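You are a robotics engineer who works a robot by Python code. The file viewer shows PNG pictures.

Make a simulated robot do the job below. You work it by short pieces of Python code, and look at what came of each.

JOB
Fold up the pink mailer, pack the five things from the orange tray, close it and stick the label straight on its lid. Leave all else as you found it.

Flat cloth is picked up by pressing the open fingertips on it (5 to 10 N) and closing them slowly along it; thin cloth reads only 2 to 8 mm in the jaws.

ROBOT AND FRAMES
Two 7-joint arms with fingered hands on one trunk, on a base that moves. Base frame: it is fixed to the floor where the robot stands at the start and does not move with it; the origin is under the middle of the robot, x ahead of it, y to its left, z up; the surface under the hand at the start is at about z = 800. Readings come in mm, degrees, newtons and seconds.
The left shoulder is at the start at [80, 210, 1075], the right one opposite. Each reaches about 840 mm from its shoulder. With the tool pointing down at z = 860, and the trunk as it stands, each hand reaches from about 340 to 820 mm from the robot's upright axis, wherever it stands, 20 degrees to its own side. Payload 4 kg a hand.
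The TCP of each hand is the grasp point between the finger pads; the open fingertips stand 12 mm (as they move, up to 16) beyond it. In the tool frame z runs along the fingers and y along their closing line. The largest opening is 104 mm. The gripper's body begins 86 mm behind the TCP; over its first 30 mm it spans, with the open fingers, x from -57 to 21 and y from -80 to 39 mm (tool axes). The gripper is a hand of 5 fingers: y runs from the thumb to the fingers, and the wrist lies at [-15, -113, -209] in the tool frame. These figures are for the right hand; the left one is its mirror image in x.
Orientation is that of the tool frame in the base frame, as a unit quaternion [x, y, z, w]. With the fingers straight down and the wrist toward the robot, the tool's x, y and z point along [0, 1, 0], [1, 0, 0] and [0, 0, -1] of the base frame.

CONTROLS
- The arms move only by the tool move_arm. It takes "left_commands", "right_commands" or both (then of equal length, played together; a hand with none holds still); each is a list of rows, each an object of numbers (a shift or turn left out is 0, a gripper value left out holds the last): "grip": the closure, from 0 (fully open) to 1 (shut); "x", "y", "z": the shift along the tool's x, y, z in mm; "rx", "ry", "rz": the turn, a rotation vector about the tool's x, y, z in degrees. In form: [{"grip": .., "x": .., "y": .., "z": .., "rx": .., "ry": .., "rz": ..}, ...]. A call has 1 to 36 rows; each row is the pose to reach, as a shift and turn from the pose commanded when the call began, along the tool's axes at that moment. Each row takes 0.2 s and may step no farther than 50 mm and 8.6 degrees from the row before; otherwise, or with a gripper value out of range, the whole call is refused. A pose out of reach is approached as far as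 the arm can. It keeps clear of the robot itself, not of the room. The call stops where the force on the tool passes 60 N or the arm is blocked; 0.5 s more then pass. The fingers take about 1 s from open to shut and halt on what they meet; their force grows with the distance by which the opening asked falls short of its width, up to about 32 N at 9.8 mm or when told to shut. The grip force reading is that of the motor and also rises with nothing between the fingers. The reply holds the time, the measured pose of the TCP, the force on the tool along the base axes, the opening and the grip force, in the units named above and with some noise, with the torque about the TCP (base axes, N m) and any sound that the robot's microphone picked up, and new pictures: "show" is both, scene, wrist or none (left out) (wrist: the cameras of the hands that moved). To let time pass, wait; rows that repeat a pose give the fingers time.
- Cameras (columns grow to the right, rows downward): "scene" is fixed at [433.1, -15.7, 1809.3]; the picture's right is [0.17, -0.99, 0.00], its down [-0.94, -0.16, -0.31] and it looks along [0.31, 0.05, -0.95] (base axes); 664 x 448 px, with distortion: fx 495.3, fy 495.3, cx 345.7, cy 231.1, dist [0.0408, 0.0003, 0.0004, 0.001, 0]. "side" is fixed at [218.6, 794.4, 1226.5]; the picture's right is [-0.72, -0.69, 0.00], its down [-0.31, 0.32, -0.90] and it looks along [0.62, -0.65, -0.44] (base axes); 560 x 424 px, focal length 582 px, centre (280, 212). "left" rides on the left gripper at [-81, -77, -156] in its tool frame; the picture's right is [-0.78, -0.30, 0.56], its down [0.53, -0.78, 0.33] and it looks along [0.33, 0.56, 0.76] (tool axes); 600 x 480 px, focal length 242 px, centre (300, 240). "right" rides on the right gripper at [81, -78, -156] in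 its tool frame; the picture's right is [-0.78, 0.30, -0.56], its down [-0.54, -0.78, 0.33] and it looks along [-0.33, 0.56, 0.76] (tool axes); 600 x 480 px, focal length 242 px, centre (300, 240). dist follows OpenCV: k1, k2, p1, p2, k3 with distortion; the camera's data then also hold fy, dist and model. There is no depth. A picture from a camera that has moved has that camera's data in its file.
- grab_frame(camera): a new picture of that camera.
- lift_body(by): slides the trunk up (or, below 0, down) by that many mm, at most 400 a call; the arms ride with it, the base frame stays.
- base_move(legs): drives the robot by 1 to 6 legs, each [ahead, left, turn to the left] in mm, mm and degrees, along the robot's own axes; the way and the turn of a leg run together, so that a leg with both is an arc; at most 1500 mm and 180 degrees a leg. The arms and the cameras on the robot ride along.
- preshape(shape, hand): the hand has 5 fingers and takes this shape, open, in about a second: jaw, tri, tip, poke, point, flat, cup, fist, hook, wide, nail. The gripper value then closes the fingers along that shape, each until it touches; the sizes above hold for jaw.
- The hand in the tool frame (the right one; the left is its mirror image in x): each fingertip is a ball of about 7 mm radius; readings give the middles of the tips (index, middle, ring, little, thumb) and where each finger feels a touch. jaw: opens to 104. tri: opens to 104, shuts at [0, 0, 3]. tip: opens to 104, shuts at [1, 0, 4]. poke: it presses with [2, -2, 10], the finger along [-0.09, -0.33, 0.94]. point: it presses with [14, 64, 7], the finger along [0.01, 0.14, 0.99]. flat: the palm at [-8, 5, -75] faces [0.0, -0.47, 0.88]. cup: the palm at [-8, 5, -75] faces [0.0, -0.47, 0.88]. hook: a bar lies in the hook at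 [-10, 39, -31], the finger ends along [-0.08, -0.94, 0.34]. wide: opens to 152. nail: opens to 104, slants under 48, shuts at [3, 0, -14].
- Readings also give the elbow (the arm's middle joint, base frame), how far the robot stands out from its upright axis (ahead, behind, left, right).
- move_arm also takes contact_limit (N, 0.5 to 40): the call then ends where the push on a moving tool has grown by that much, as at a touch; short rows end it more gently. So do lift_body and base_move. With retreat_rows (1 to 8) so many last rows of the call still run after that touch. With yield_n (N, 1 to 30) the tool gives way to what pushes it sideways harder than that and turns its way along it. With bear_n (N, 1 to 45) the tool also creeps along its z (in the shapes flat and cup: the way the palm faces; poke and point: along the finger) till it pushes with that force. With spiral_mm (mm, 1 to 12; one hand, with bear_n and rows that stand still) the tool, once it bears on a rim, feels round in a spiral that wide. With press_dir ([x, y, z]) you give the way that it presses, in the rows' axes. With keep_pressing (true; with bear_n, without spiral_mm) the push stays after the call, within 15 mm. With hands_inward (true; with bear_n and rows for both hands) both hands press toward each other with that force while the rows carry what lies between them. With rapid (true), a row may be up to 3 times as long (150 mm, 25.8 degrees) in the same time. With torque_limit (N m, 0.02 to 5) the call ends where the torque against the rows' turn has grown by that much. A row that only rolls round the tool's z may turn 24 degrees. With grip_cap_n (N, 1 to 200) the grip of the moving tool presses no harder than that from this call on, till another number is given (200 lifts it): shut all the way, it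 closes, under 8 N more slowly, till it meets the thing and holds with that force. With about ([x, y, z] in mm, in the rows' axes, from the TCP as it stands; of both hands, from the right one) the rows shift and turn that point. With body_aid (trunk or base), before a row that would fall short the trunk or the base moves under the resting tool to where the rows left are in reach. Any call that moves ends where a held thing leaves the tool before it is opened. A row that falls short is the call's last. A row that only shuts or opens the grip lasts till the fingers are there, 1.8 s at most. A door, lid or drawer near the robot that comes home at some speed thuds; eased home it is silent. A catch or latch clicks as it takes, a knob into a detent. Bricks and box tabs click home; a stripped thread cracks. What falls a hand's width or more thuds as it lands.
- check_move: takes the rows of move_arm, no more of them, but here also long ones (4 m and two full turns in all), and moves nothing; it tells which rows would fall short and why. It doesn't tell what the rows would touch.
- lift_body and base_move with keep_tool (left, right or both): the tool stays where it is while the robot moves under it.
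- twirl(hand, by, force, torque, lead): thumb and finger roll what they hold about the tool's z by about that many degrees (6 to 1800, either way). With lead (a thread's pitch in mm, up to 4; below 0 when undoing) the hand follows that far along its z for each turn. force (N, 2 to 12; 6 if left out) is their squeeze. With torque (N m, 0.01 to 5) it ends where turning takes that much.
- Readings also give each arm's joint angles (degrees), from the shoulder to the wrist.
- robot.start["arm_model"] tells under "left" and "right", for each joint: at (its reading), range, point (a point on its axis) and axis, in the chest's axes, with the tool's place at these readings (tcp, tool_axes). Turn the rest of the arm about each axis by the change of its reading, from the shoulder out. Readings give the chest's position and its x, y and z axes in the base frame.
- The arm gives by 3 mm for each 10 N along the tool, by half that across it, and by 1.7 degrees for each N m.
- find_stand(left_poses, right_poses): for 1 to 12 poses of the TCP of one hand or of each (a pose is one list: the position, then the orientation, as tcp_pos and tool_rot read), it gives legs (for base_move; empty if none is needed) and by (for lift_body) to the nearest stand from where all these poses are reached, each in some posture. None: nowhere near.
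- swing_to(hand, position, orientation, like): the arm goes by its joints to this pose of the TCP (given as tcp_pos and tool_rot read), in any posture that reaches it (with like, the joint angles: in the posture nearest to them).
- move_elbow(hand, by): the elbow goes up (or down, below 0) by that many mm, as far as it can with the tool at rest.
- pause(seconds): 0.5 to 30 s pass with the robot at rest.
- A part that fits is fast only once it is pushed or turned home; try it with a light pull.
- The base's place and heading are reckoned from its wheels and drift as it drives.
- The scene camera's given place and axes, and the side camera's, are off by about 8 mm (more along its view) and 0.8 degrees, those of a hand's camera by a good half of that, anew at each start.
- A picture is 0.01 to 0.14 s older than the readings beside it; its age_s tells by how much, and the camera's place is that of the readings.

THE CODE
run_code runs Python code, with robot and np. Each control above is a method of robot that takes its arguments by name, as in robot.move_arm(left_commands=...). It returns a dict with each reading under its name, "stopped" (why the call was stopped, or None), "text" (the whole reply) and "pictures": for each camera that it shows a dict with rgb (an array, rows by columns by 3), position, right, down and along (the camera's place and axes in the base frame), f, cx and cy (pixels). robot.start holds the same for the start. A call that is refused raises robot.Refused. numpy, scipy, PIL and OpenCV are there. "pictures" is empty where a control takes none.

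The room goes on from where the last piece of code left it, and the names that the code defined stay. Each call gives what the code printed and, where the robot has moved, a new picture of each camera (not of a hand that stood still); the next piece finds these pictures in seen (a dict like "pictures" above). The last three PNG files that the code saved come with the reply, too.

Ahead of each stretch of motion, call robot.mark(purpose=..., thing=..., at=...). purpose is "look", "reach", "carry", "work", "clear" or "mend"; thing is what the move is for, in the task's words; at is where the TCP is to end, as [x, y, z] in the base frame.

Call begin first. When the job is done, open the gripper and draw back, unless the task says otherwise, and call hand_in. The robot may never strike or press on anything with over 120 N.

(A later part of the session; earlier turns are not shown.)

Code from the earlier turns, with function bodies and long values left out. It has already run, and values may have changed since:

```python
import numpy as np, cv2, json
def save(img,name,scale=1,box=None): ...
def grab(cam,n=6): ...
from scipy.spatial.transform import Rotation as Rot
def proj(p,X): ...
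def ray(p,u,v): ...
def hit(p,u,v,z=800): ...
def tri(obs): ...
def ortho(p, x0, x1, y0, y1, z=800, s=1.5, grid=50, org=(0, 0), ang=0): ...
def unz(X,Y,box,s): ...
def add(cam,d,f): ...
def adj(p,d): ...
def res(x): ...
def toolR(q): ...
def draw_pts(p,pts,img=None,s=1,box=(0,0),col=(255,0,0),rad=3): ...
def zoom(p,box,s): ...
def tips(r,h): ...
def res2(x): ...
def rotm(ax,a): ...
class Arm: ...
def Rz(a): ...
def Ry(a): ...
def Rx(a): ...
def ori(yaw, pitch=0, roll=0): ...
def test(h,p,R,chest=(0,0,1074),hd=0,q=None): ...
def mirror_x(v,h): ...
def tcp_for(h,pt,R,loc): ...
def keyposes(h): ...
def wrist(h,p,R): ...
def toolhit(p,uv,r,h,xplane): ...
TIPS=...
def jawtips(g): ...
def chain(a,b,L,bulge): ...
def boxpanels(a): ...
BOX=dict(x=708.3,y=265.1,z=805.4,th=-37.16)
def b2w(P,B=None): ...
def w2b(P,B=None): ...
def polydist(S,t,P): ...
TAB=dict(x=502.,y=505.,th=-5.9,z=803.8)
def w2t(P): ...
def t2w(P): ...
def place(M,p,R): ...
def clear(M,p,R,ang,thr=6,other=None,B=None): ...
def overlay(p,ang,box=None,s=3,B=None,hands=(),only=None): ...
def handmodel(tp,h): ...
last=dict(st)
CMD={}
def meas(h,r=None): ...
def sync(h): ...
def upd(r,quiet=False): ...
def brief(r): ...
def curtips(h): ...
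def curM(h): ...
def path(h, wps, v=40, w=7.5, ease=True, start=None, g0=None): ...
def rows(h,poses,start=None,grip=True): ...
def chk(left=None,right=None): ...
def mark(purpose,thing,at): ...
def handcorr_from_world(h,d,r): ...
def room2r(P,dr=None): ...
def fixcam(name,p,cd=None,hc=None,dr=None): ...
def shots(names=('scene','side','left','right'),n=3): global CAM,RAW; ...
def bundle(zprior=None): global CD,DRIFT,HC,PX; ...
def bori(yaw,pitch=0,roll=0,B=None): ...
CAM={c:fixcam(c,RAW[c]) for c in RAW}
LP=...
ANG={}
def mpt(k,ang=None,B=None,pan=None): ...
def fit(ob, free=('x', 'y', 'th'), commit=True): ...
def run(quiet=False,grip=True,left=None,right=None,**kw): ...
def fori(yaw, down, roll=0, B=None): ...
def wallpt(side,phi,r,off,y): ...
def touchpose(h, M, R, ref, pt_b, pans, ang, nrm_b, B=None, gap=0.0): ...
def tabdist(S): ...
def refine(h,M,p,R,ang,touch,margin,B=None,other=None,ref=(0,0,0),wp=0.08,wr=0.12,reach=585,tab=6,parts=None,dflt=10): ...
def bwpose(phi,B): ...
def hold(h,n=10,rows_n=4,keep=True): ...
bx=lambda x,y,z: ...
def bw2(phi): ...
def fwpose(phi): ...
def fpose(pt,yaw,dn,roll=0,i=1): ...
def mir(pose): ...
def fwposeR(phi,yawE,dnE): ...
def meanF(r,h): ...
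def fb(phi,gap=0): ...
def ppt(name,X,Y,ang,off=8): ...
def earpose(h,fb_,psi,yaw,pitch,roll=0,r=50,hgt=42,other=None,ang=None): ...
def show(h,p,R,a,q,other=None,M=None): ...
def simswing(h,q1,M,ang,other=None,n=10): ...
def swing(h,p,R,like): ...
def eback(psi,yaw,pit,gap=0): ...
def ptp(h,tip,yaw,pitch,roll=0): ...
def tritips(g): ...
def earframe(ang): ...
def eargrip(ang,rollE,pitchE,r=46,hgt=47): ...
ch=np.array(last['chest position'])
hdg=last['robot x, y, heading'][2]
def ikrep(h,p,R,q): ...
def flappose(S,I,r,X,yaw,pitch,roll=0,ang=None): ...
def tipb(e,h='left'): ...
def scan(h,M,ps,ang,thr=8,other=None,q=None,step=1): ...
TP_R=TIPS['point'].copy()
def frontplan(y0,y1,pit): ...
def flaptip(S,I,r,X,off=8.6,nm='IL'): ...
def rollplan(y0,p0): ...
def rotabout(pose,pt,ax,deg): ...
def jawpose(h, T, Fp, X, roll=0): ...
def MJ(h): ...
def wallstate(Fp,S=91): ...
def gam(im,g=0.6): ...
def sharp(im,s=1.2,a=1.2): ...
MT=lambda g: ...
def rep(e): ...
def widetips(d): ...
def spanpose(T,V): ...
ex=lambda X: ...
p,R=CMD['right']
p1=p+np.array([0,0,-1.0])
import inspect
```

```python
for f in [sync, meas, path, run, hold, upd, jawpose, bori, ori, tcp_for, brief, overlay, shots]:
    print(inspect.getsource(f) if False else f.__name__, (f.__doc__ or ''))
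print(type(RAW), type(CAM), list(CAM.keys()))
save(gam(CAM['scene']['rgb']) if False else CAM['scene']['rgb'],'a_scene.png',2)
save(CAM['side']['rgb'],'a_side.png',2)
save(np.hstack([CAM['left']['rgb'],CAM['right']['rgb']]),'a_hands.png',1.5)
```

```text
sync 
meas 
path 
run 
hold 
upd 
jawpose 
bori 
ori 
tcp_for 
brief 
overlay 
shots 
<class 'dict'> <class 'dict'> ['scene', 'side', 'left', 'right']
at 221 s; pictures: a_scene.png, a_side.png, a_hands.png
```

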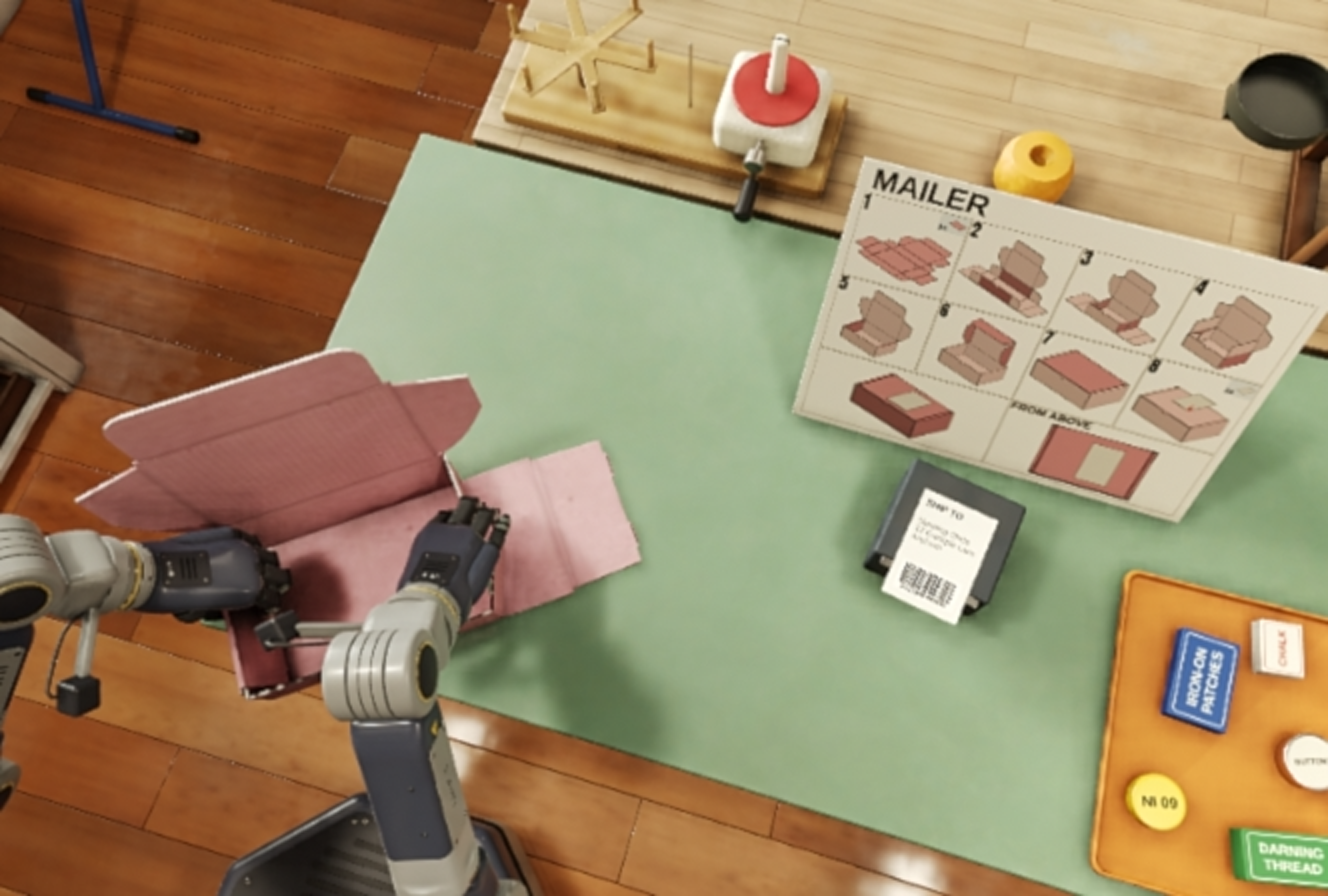

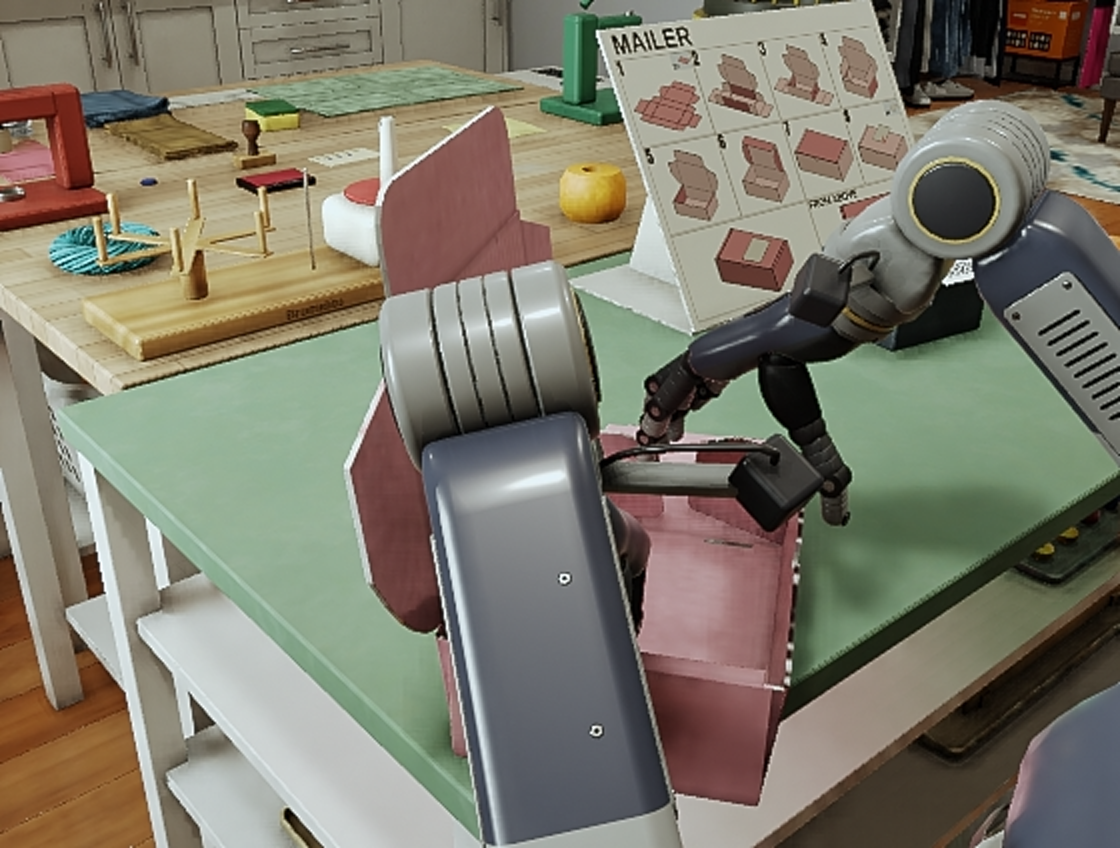

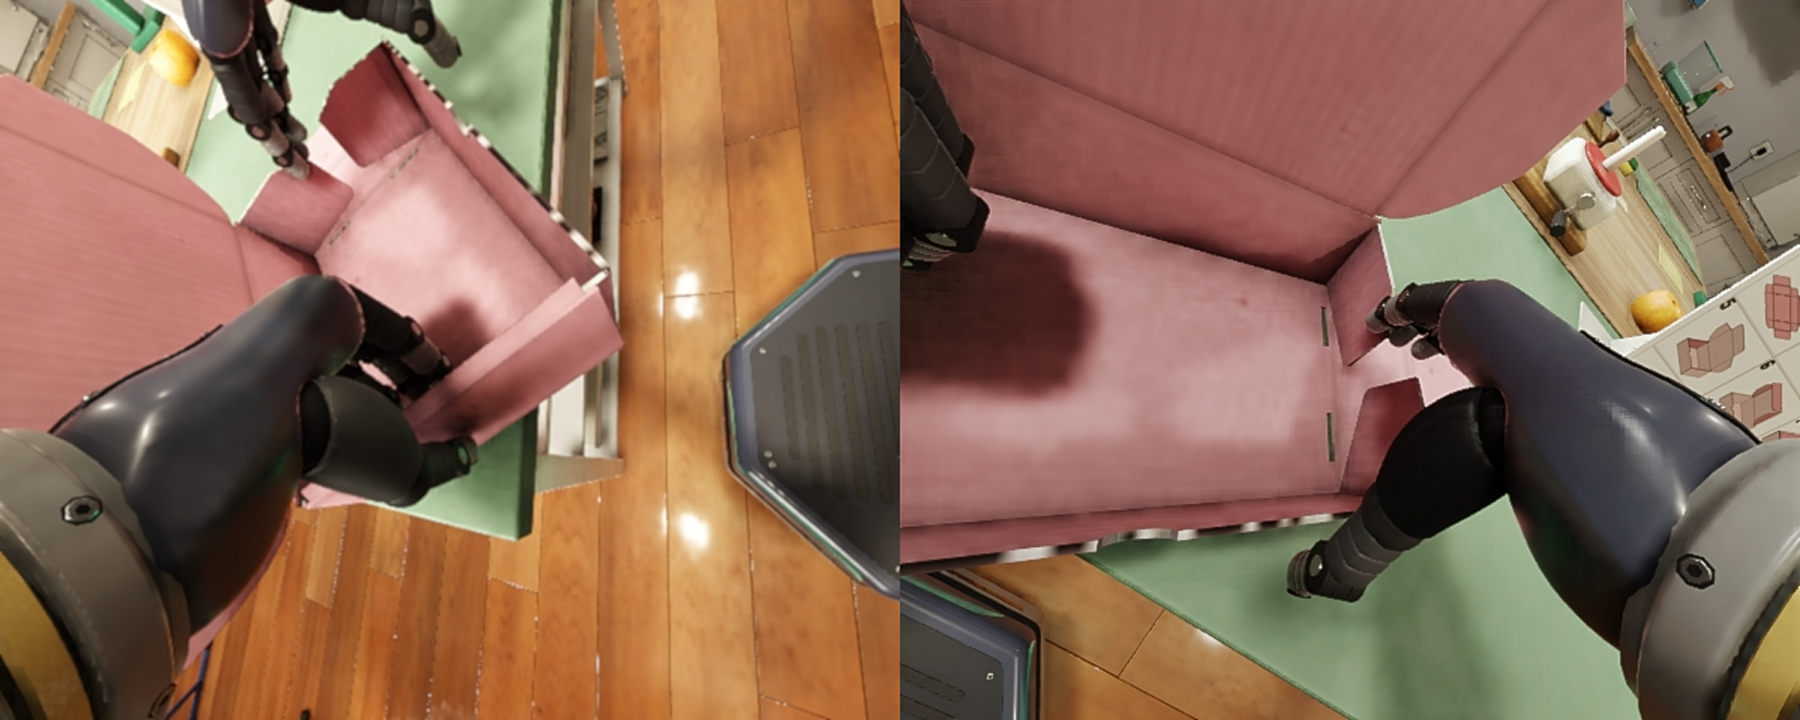

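```python
sync('left'); sync('right')
pL,RL=CMD['left']; pR,RR=CMD['right']
print('left tcp box',w2b(pL),'tips',np.round([w2b(t) for t in tips(last,'left')],1))
print('right tips',np.round([w2b(t) for t in tips(last,'right')],1))
eY=b2w([0,1,0])-b2w([0,0,0]); eX=b2w([1,0,0])-b2w([0,0,0])
```

```text
left tcp box [  8.8 112.7  35.9] tips [[  1.6  98.   30.3]
 [ 18.2  94.7  29.5]
 [ 36.1  98.6  34. ]
 [ 49.1  94.6  46.9]
 [  9.3 129.4  35.1]]
right tips [[  18.7 -114.1   62. ]
 [  12.  -131.    61. ]
 [   2.7 -145.7   63.8]
 [  -7.7 -156.6   83.4]
 [-104.   -61.4   65.4]]
at 221 s; pictures: none, as the robot has not moved
```

```python
mark('work','left double wall of the mailer: press the inner wall out against the ears',pL+3.8*eY)
Lp=[(pL+eY*3.8*s,RL,g) for s,g in ((0.3,0.86),(0.6,0.92),(0.9,0.97),(1,1.0),(1,1.0),(1,1.0))]
Rp=[(pR-eY*a+np.array([0,0,b]),RR,0.2) for a,b in ((2,4),(4,16),(4,32),(4,46),(4,52),(4,52))]
r=run(left=Lp,right=Rp,grip_cap_n=16)
print(r['text'])
print('left tips',np.round([w2b(t) for t in tips(last,'left')],1))
```

```text
t 223.5 stopped: None
  left box [ 10.  116.5  35.3] w [524.1, 454.3, 837.8] F [0.0, -1.0, -0.1] gap 12.9 gf 15.7 elb [308.7, 657.5, 852.7]
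  right box [-44.6 -94.6 112.3] w [582.8, 244.3, 914.8] F [-0.5, 1.0, -0.5] gap 119.6 gf 0.0 elb [320.3, 157.7, 876.1]
  > left_touch: [[-5.7, 8.3, 3.6], [10.3, 6.4, 3.7], [26.9, 3.7, 0.4], -, [0.4, -4.2, 0.2]]
  > right_touch: [[3.3, 73.4, -5.4], [-7.4, 65.8, -0.3], -, -, -]
  > left joints allow a turn about the tool's z of: [180.0, -80.0]
  > right joints allow a turn about the tool's z of: [180.0, -200.0]
time: 223.5
left_tcp_pos: [524.1, 454.3, 837.8]
left_tool_rot: [0.972, 0.228, -0.013, -0.055]
left_force: [0.0, -1.0, -0.1]
left_ft_torque: [-0.05, -0.04, -0.05]
left_finger_gap: 12.9
left_grasp_force: 15.7
left_shape: jaw
left_fingertips: [[-5.9, 12.9, 2.8], [11.8, 12.1, 1.8], [27.1, 9.9, 0.6], [42.7, 12.1, -12.2], [-0.3, -8.4, 0.8]]
left_touch: [[-5.7, 8.3, 3.6], [10.3, 6.4, 3.7], [26.9, 3.7, 0.4], -, [0.4, -4.2, 0.2]]
left_joint angles: [25.5, 28.4, -38.6, 109.5, 39.2, -103.1, -25.5]
left_elbow: [308.7, 657.5, 852.7]
right_tcp_pos: [582.8, 244.3, 914.8]
right_tool_rot: [0.681, 0.732, -0.007, -0.006]
right_force: [-0.5, 1.0, -0.5]
right_ft_torque: [-0.01, 0.07, 0.08]
right_finger_gap: 119.6
right_grasp_force: 0.0
right_shape: wide
right_fingertips: [[7.0, 65.6, -1.6], [-11.7, 69.7, -0.9], [-27.9, 67.5, -5.4], [-43.4, 66.6, -25.0], [0.0, -67.7, -3.2]]
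right_touch: [[3.3, 73.4, -5.4], [-7.4, 65.8, -0.3], -, -, -]
right_joint angles: [2.4, 38.2, -18.3, 107.6, 7.9, -107.7, 11.0]
right_elbow: [320.3, 157.7, 876.1]
left joints allow a turn about the tool's z of: [180.0, -80.0]
right joints allow a turn about the tool's z of: [180.0, -200.0]
trunk travel left (down, up): [-500.0, 340.0]
robot x, y, heading: [96.6, 402.5, -5.6]
stands out: [589.0, 270.0, 337.0, 280.0]
chest position: [95.9, 401.4, 1125.1]
chest axes: [[0.9951, -0.0987, -0.0025], [0.0987, 0.9951, -0.0002], [0.0025, -0.0001, 1.0]]
left tips [[  3.3 104.4  31.1]
 [ 21.  103.9  32.1]
 [ 36.4 105.   33.6]
 [ 51.8 100.3  46. ]
 [ 10.3 124.9  35.5]]
at 224 s; pictures: scene, right, left, side
```

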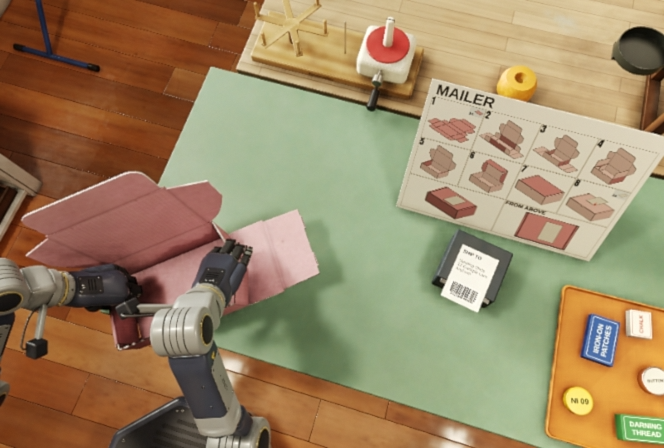

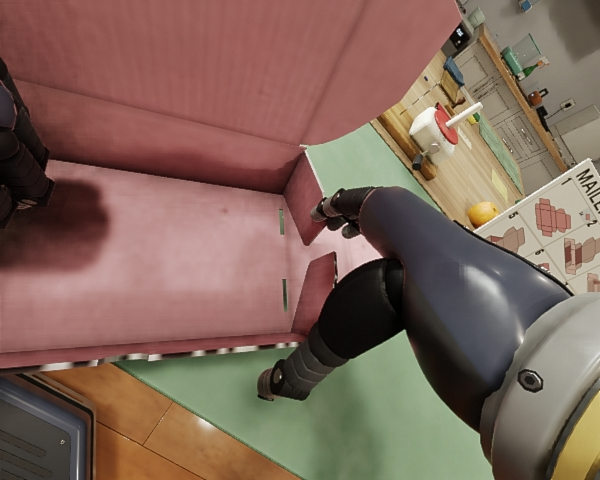

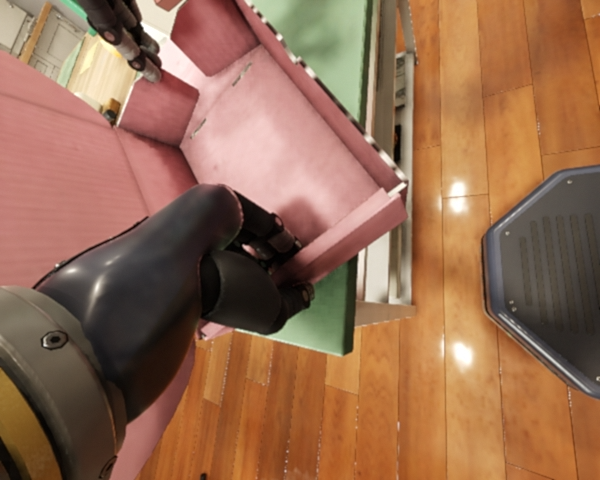

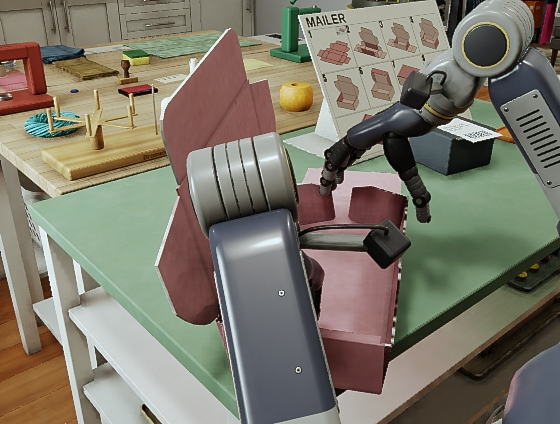

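```python
shots(['scene','side','left','right'],4)
save(np.array(zoom(CAM['left'],(260,130,440,310),5)) if not isinstance(zoom(CAM['left'],(260,130,440,310),5),np.ndarray) else zoom(CAM['left'],(260,130,440,310),5),'a1.png')
save(zoom(CAM['side'],(280,290,420,410),7),'a2.png')
save(zoom(CAM['scene'],(90,270,200,370),8),'a3.png')
```

```text
at 224 s; pictures: a1.png, a2.png, a3.png
```

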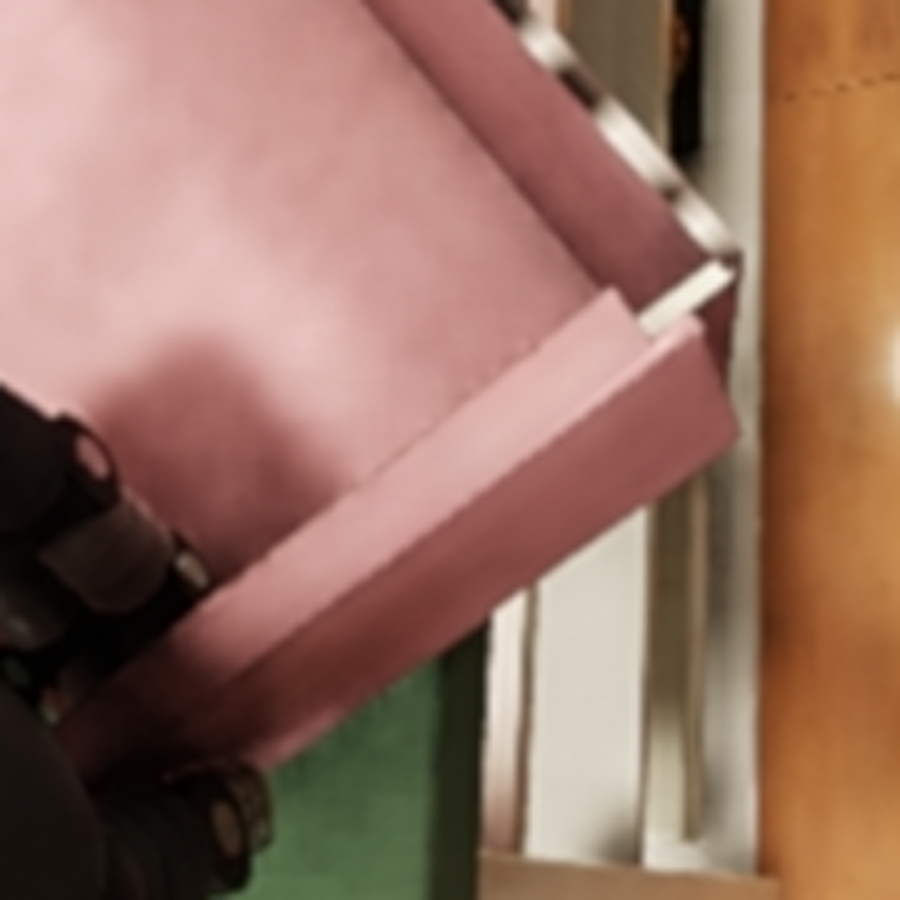

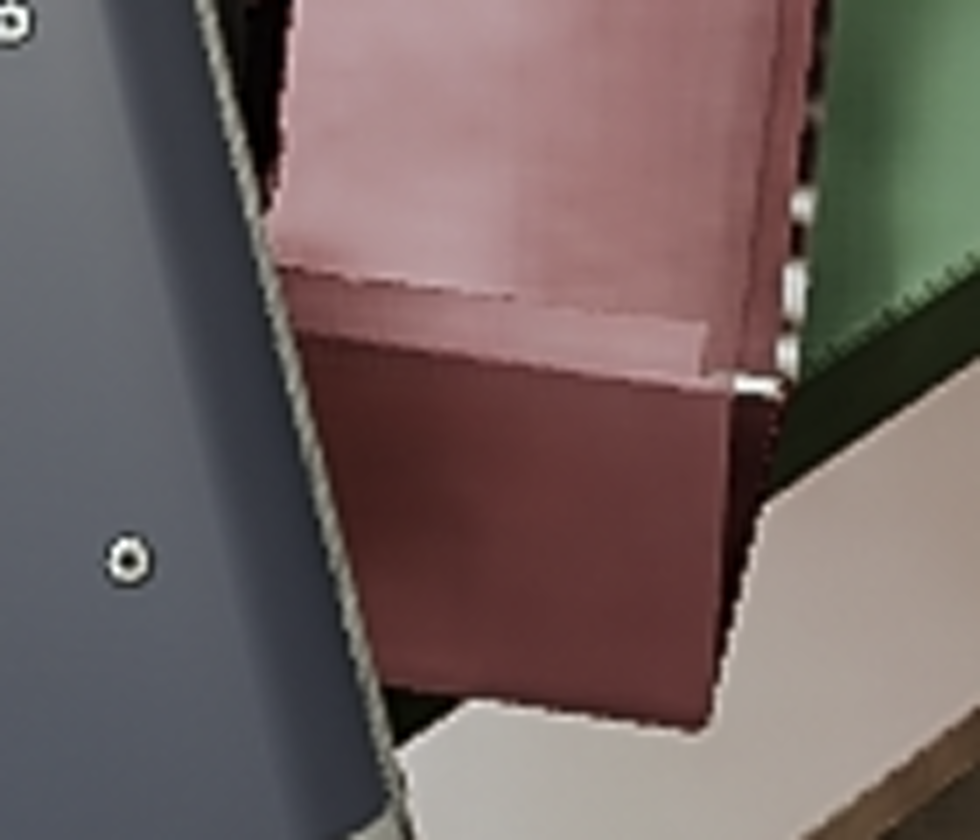

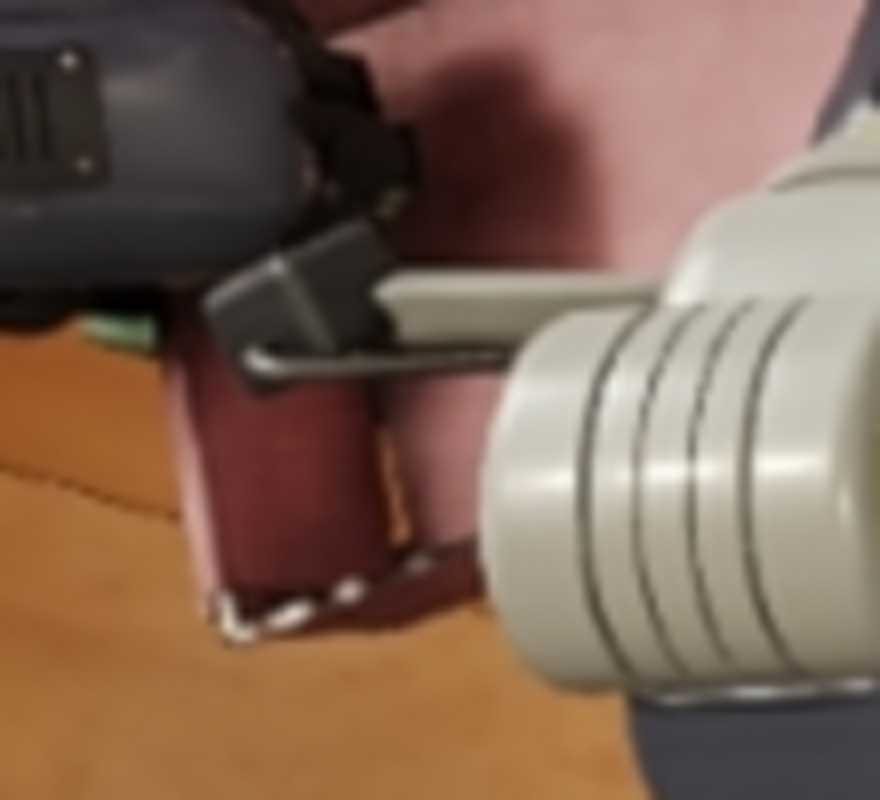

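```python
print(TIPS.keys(), TIPS['point'], TP_R, TAB, ch, hdg)
pL,RL=meas('left')
# the pinch in the box frame
relp=w2b(pL); relR=Rz(BOX['th']).T@RL
def mkbox(p,q,phi):
    c=t2w([p,q,0]); return dict(x=c[0],y=c[1],z=BOX['z'],th=TAB['th']+phi)
def lpose(B): return b2w(relp,B),Rz(B['th'])@relR
print(w2t(b2w([0,0,0])))
for (p,q,phi) in [(100,190,-20),(100,190,-28),(95,170,-36),(100,230,-25)]:
    B1=mkbox(p,q,phi); qj=np.array(last['left_joint angles'])
    for s in np.linspace(0,1,7)[1:]:
        B={k:BOX[k]+(B1[k]-BOX[k])*s for k in BOX}
        e=lpose(B); qj,er,ea,P=test('left',e[0],e[1],ch,hdg,qj)
    print(p,q,phi,np.round(e[0]),np.round(qj),er,ea,'elbow',np.round(P[3]))
```

```text
dict_keys(['jaw0', 'jaw1', 'flat', 'tri0', 'point', 'wide0']) [[ 14.   67.6  -2. ]
 [-10.5  -8.2 -55. ]
 [-24.5 -10.9 -57.7]
 [-37.1  -9.2 -61.3]
 [ 18.5  34.3 -27.5]] [[ 14.1  64.8  -0.8]
 [-10.3  -8.3 -53.7]
 [-24.3 -10.8 -57. ]
 [-38.  -10.1 -62.1]
 [ 17.7  33.  -27.1]] {'x': np.float64(506.8850751979386), 'y': np.float64(507.7394873209879), 'th': -5.9, 'z': 800.8} [  92.4  401.9 1122.8] -5.6
[ 83.  151.5   1.7]
100 190 -20 [647. 409. 838.] [ 15.  75. -73.  48.  98. -89. -84.] 0.0 0.0 elbow [ 471.  668. 1041.]
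100 190 -28 [660. 400. 838.] [  8.  77. -72.  36.  98. -93. -95.] 0.0 0.0 elbow [ 480.  633. 1051.]
95 170 -36 [669. 409. 838.] [   4.   79.  -72.   26.   98.  -98. -107.] 0.0 0.0 elbow [ 483.  612. 1061.]
100 230 -25 [651. 363. 838.] [  5.  76. -70.  37.  97. -90. -89.] 0.0 0.0 elbow [ 480.  616. 1047.]
at 224 s; pictures: none, as the robot has not moved
```

```python
TIPS_L_point=TIPS['point'].copy(); TIPS['point']=TP_R.copy()
BOX0=dict(BOX)
B1=mkbox(100,200,-28)
BOX.update(B1)
Ml=curM('left'); eL=lpose(B1); SL_=place(Ml,*eL)
Mp=handmodel(TP_R,'right')
angc=dict(ANG,IL=178,pL=62)
qr=np.array(last['right_joint angles'])
for yaw in (15,30,45):
  for pitch in (-6,0,8):
    e=ptp('right',[-48,115,84],yaw,pitch)
    q,er,ea,P=test('right',e[0],e[1],ch,hdg,qr)
    print(yaw,pitch,np.round(e[0]),np.round(q).astype(int),er,ea,clear(Mp,e[0],e[1],angc,6,SL_))
# mirrored roll
TIPS['point']=TIPS_L_point
out,RP,AS=rollplan(56,66)
TIPS['point']=TP_R.copy()
q=qr
for e in out+RP:
    m=mir(e); q,er,ea,P=test('right',m[0],m[1],ch,hdg,q); print(np.round(tipb(m,'right')),np.round(m[0]),np.round(q).astype(int),er,ea,'elb',np.round(P[3]))
for T,Fp in [((132.3,56),(69.5,82)),((131.5,48),(80,48)),((131.2,35),(97,31))]:
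    m=jawpose('right',T,Fp,9); q,er,ea,P=test('right',m[0],m[1],ch,hdg,q); print(np.round(m[0]),np.round(q).astype(int),er,ea,'elb',np.round(P[3]))
BOX.update(BOX0)
```

```text
15 -6 [544. 428. 892.] [ -58   45   17   89  -40 -108   36] 0.0 0.0 eFL-ff3:5 SL-ff3:6 PL-ff3:-0 IL-ff3:-0
15 0 [544. 428. 886.] [ -44   40   -7   91  -30 -110   47] 0.0 0.0 eFL-ff3:5 SL-ff3:6 PL-ff3:-0 IL-ff3:-0
15 8 [545. 428. 877.] [ -45   35  -10   94  -37 -105   50] 0.0 0.0 eFL-ff3:5 SL-ff3:6 PL-ff3:-0 IL-ff3:-0
30 -6 [545. 411. 892.] [ -26   42  -21   95   -7 -112   39] 0.0 0.0 eFL-ff3:5 SL-ff3:6 PL-ff3:-0 IL-ff3:-0
30 0 [544. 411. 886.] [ -29   37  -19   99  -15 -107   38] 0.0 0.0 eFL-ff3:5 SL-ff3:6 PL-ff3:-0 IL-ff3:-0
30 8 [545. 411. 877.] [ -30   31  -22  103  -22 -100   40] 0.0 0.0 eFL-ff3:5 SL-ff3:6 PL-ff3:-0 IL-ff3:-0
45 -6 [549. 394. 892.] [ -12   43  -32   98    9 -108   30] 0.0 0.0 eFL-ff3:5 SL-ff3:6 PL-ff3:-0 IL-ff3:-0 HAND-ff2:25
45 0 [549. 394. 886.] [ -14   37  -28  103    1 -103   27] 0.0 0.0 eFL-ff3:5 SL-ff3:6 PL-ff3:-0 IL-ff3:-0
45 8 [550. 395. 877.] [-16  28 -28 108  -7 -93  25] 0.0 0.0 eFL-ff3:5 SL-ff3:6 PL-ff3:-0 IL-ff3:-0
[ -37. -152.   50.] [428. 147. 830.] [ 31  -6   9 124  57 -97 -61] 0.0 0.0 elb [111. 217. 826.]
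[ -35. -231.   45.] [387.  88. 811.] [ 25 -13  37 113  80 -97 -79] 0.0 0.0 elb [ 85. 236. 834.]
[ -40. -293.   25.] [360.  48. 776.] [  1 -17  63  90 104 -97 -98] 0.0 0.0 elb [ 53. 213. 839.]
[ -44. -298.   -9.] [361.  51. 736.] [  -2  -20   59   74  116  -95 -115] 0.0 0.0 elb [ 41. 208. 843.]
[ -38. -280.  -27.] [380.  65. 716.] [  -3  -16   57   66  117  -96 -121] 0.0 0.0 elb [ 59. 206. 837.]
[ -20. -240.  -23.] [417.  88. 720.] [   8  -14   42   70  116  -90 -121] 0.0 0.0 elb [ 68. 218. 835.]
[ -20. -234.    1.] [420.  93. 744.] [  14  -16   36   77  115  -88 -117] 0.0 0.0 elb [ 62. 228. 838.]
[ -20. -226.   41.] [426.  98. 784.] [  10  -15   40   85  113  -89 -107] 0.0 0.0 elb [ 63. 222. 837.]
[ -20. -198.   80.] [443. 117. 825.] [  0 -12  47  93 108 -89 -96] 0.0 0.0 elb [ 73. 206. 833.]
[ -20. -161.  101.] [465. 144. 847.] [-10  -7  54  96 102 -90 -88] 0.0 0.0 elb [ 99. 196. 827.]
[ -20. -129.  105.] [485. 167. 853.] [ -7   3  50  94  92 -99 -83] 0.0 0.0 elb [152. 200. 823.]
[537. 209. 874.] [  12   22    9  103   57 -102  -57] 0.0 0.0 elb [239. 159. 837.]
[535. 206. 854.] [  31   33  -31  101   50 -103  -40] 0.0 0.0 elb [261.  87. 861.]
[530. 199. 838.] [ 48  46 -61 100  61 -92 -29] 0.0 0.0 elb [259.   6. 907.]
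at 224 s; pictures: none, as the robot has not moved
```

```python
sync('left'); sync('right')
pL,RL=CMD['left']; relp=w2b(pL); relR=Rz(BOX['th']).T@RL
mark('reach','top of the left double wall of the mailer',[544,411,900])
upd(robot.preshape(shape='point',hand='right')); sync('right')
print(np.round(curtips('right'),1))
pR,RR=CMD['right']
tip0=tipb((pR,RR),'right'); print('tip0',tip0)
from scipy.spatial.transform import Slerp
N=15
ss=(1-np.cos(np.linspace(0,np.pi,N+1)))/2; ss=0.6*ss+0.4*np.linspace(0,1,N+1)
BOX.update(B1); Rend=ptp('right',[-48,115,100],30,0)[1]; BOX.update(BOX0)
sl=Slerp([0,1],Rot.from_matrix([RR,Rend]))
Lp=[];Rp=[];Bs=[]
Mp=curM('right')
for s in ss[1:]:
    B={k:BOX0[k]+(B1[k]-BOX0[k])*s for k in BOX0}; Bs.append(B)
    e=lpose(B); Lp.append((e[0]+[0,0,1.5*np.sin(np.pi*min(1,s*1.02))**2*0+1.2*min(1,s*6)*min(1,(1-s)*6)],e[1],None))
    sx=min(1,s*1.6); tb=np.array([tip0[0]+(-48-tip0[0])*(1-(1-sx)**2),tip0[1]+(115-tip0[1])*s,tip0[2]+(100-tip0[2])*s**2])
    R=sl(s).as_matrix(); Rp.append((tcp_for('right',b2w(tb,B),R,TIPS['point'][0]),R,None))
    print(round(s,2),np.round(Lp[-1][0]),np.round(Rp[-1][0]),clear(Mp,Rp[-1][0],R,angc,15,place(Ml,*e),B))
chk(left=Lp,right=Rp)
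```

```text
t 225.1 stopped: None
  left box [ 10.1 116.7  35.1] w [524.0, 454.5, 837.6] F [0.0, 0.8, -0.6] gap 11.2 gf 16.5 elb [308.7, 657.5, 852.7]
  right box [-43.5 -93.9 113.9] w [583.4, 245.5, 916.4] F [-0.5, 0.5, -0.3] gap 0.0 gf 0.0 elb [320.3, 157.7, 876.1]
  > left_touch: [[-6.8, 8.4, 3.6], [9.8, 5.0, 1.3], [26.1, 3.7, -0.7], -, [0.0, -3.1, 0.4]]
[[ 13.9  65.2  -0.5]
 [-10.1  -6.5 -55.5]
 [-25.7 -11.1 -57.5]
 [-37.4 -10.1 -61.8]
 [ 17.7  33.8 -26.9]]
tip0 [  20.9 -109.8  113.6]
0.03 [528. 454. 838.] [571. 245. 916.] 
0.08 [535. 454. 838.] [554. 245. 916.] 
0.14 [542. 454. 839.] [535. 249. 916.] 
0.21 [552. 453. 839.] [514. 256. 916.] 
0.28 [563. 450. 839.] [496. 268. 915.] 
0.37 [575. 447. 839.] [481. 284. 914.] 
0.46 [587. 442. 839.] [472. 303. 913.] 
0.54 [600. 437. 839.] [470. 324. 912.] 
0.63 [612. 430. 839.] [475. 344. 910.] 
0.72 [624. 422. 839.] [485. 363. 909.] 
0.79 [634. 414. 839.] [497. 379. 907.] HAND-ff3:23
0.86 [643. 407. 839.] [511. 391. 905.] HAND-ff3:19
0.92 [650. 400. 838.] [524. 400. 904.] HAND-ff3:20
0.97 [655. 394. 838.] [536. 407. 903.] HAND-ff2:22
1.0 [659. 390. 838.] [544. 411. 902.] PL-ff3:15 HAND-ff2:24
check: every row is in reach
left fingertips at the last pose, as now bent (base frame): [[646.0, 385.0, 834.0], [660.0, 375.0, 836.0], [673.0, 367.0, 839.0], [683.0, 355.0, 850.0], [662.0, 397.0, 839.0]]
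right fingertips at the last pose, as now bent (base frame): [[609.0, 420.0, 902.0], [536.0, 401.0, 956.0], [531.0, 387.0, 958.0], [531.0, 374.0, 963.0], [578.0, 426.0, 928.0]]
at 225 s; pictures: scene, right, side
```

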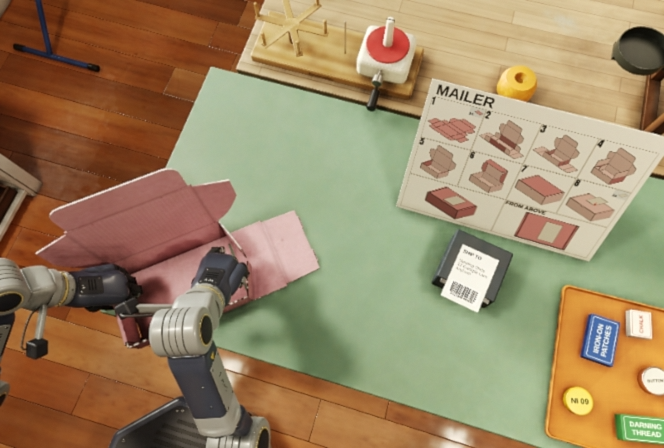

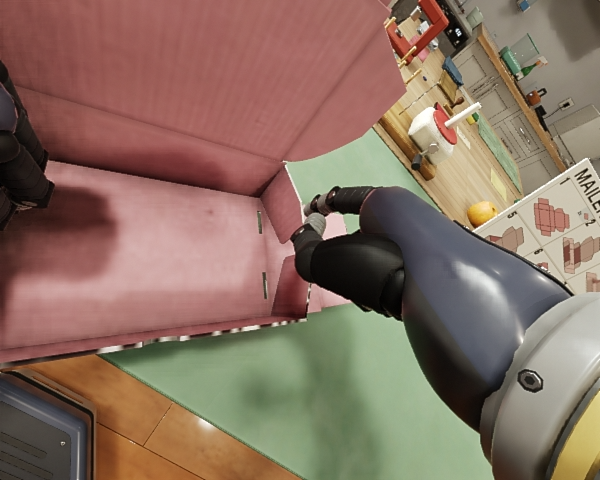

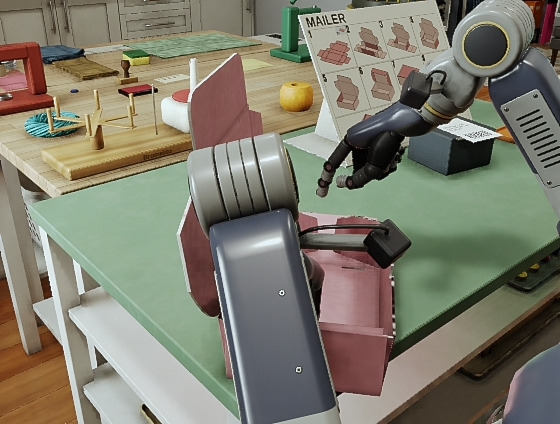

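```python
print(last['text'][:300])
shots(['scene','side','left','right'],4)
save(overlay(CAM['scene'],angc,(30,150,340,370),4),'a1.png')
save(overlay(CAM['right'],angc,(0,100,400,400),3),'a2.png')
save(overlay(CAM['left'],angc,(80,0,460,360),3),'a3.png')
print(LP.keys())
```

```text
time: 225.1
left_tcp_pos: [524.0, 454.5, 837.6]
left_tool_rot: [0.972, 0.229, -0.012, -0.057]
left_force: [0.0, 0.8, -0.6]
left_ft_torque: [0.03, 0.01, 0.04]
left_finger_gap: 11.2
left_grasp_force: 16.5
left_shape: jaw
left_fingertips: [[-6.0, 12.8, 3.8], [11.0, 11.2, 2.9], [27.3, 8.6, -0.9], [41.4,
dict_keys(['sLF', 'sLB', 'sRF', 'sRB', 'iLF', 'iLB', 'iRF', 'iRB', 'wR', 'wL', 'wL2', 'wR2', 'eLF', 'eLB', 'eRF', 'eRB', 'eLF2', 'eLB2', 'eRF2', 'eRB2', 'eLF0', 'eLB0', 'eRF0', 'eRB0', 'nL', 'nR', 'fL', 'fR', 'bL', 'bR', 'lidL', 'lidR', 'hL', 'hR', 'tL', 'tR', 'oLF', 'oLB', 'oRF', 'oRB', 'FL', 'FR', 'BL', 'BR', 'spot', 'spot2', 'aLF', 'aLB'])
at 225 s; pictures: a1.png, a2.png, a3.png
```

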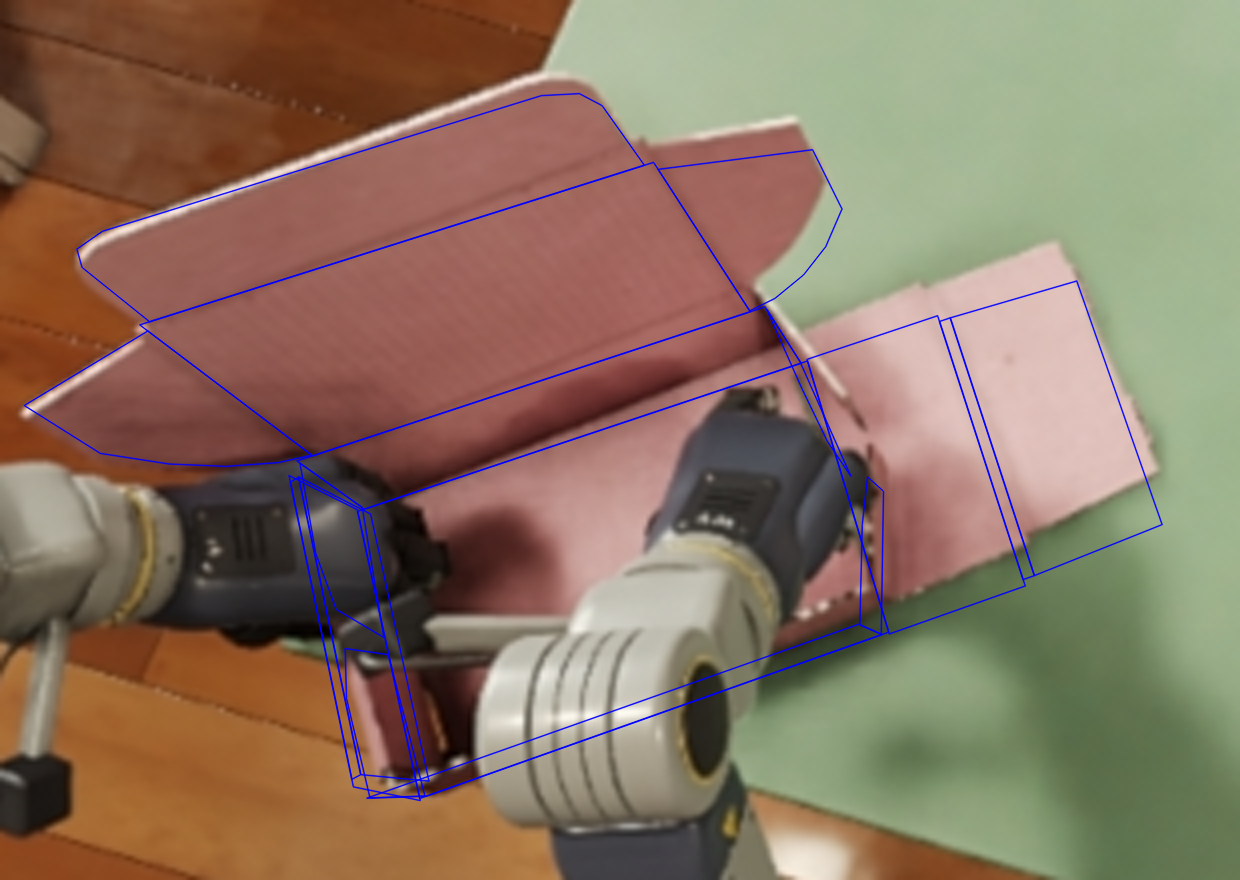

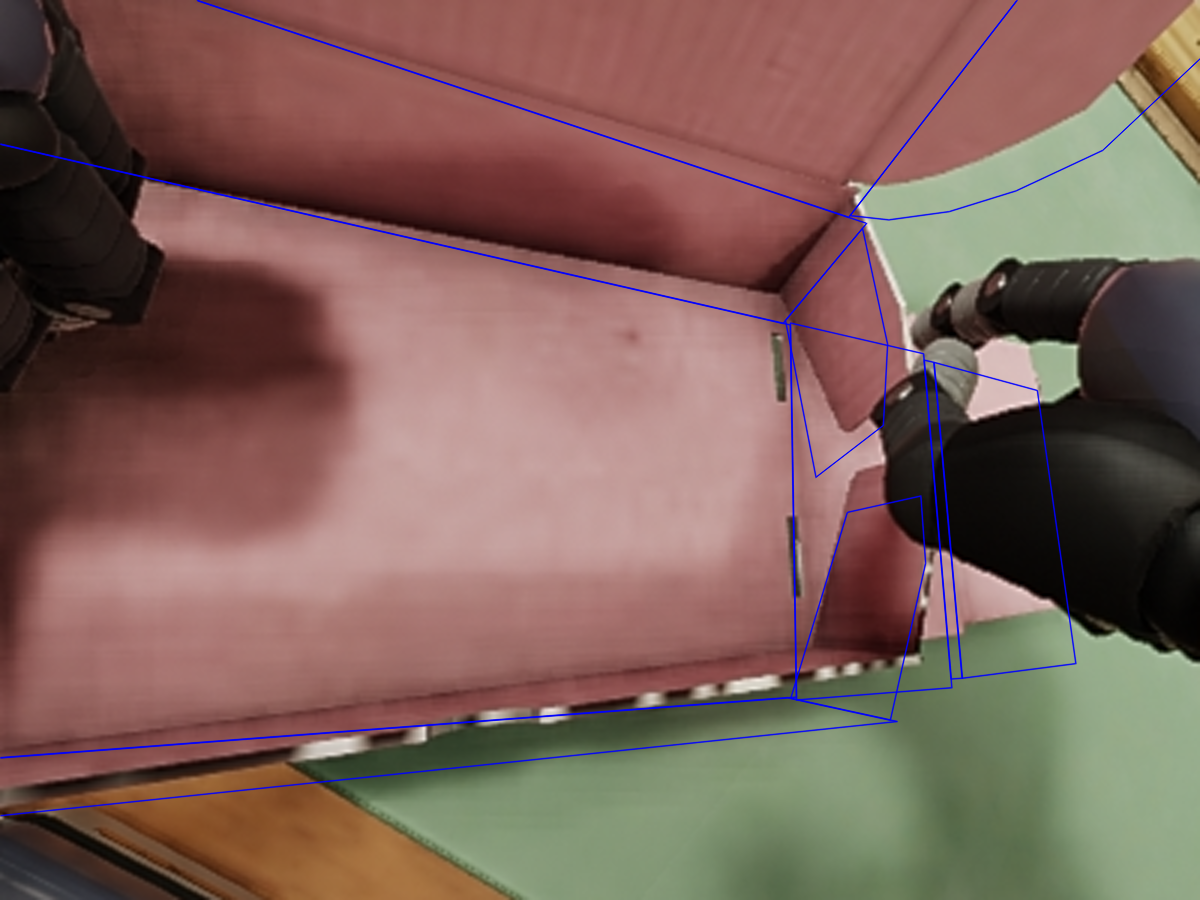

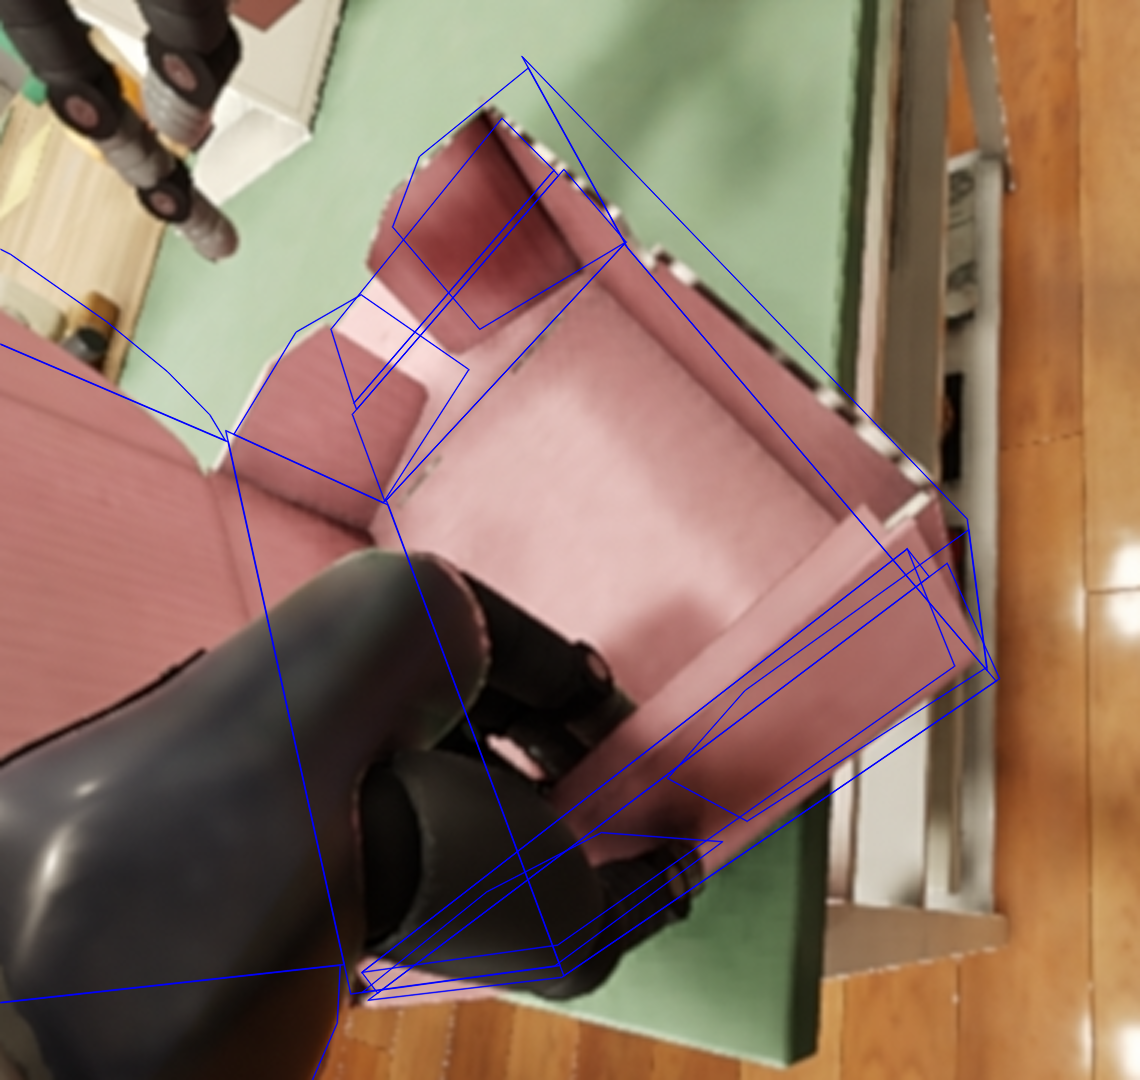

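```python
print({k:LP[k] for k in ['fL','fR','oLF','aLF','BR','FR','bR','oRB','oRF','iRB','iRF','wR','wL','eRF0','eRB0','eRF2','eRB2','eRF','eRB']})
ob=[('scene',(30,150,340,370),4,dict(iRB=(1057,242),iRF=(1159,470),oRB=(921,284),wR=(798,120),wL=(24,412),bR=(755,287))),
    ('right',(0,100,400,400),3,dict(sRB=(778,367),sRF=(795,556),BR=(781,293),bR=(855,186),fR=(919,660))),
    ('left',(80,0,460,360),3,dict(fR=(490,108),fL=(935,494),oLF=(916,521),aLF=(980,656),bR=(213,473)))]
fit(ob,free=('x','y','th','F','B','SL','lid','SR'),commit=False)
fit(ob,free=('x','y','th','F','B','SL','lid'),commit=False)
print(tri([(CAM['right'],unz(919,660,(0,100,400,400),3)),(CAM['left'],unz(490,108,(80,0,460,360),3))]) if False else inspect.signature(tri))
```

```text
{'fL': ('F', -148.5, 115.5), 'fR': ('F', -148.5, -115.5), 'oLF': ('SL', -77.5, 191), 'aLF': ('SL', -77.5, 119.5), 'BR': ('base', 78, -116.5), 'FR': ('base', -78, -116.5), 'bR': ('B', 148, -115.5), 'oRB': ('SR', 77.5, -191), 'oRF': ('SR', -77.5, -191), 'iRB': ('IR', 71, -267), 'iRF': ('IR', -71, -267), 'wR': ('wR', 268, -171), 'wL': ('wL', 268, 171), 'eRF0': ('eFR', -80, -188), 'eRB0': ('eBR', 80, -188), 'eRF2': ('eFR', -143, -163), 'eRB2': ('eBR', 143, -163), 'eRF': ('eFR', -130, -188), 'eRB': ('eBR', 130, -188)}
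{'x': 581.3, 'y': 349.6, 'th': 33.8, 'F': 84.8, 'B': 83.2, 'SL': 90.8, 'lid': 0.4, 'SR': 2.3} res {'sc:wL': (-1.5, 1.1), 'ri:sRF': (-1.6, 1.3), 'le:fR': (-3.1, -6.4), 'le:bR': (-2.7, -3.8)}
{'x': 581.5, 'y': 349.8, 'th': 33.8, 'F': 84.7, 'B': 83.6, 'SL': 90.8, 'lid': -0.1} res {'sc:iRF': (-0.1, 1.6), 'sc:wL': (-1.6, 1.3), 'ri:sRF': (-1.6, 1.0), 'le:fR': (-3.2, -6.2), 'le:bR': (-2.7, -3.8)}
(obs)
at 225 s; pictures: none, as the robot has not moved
```

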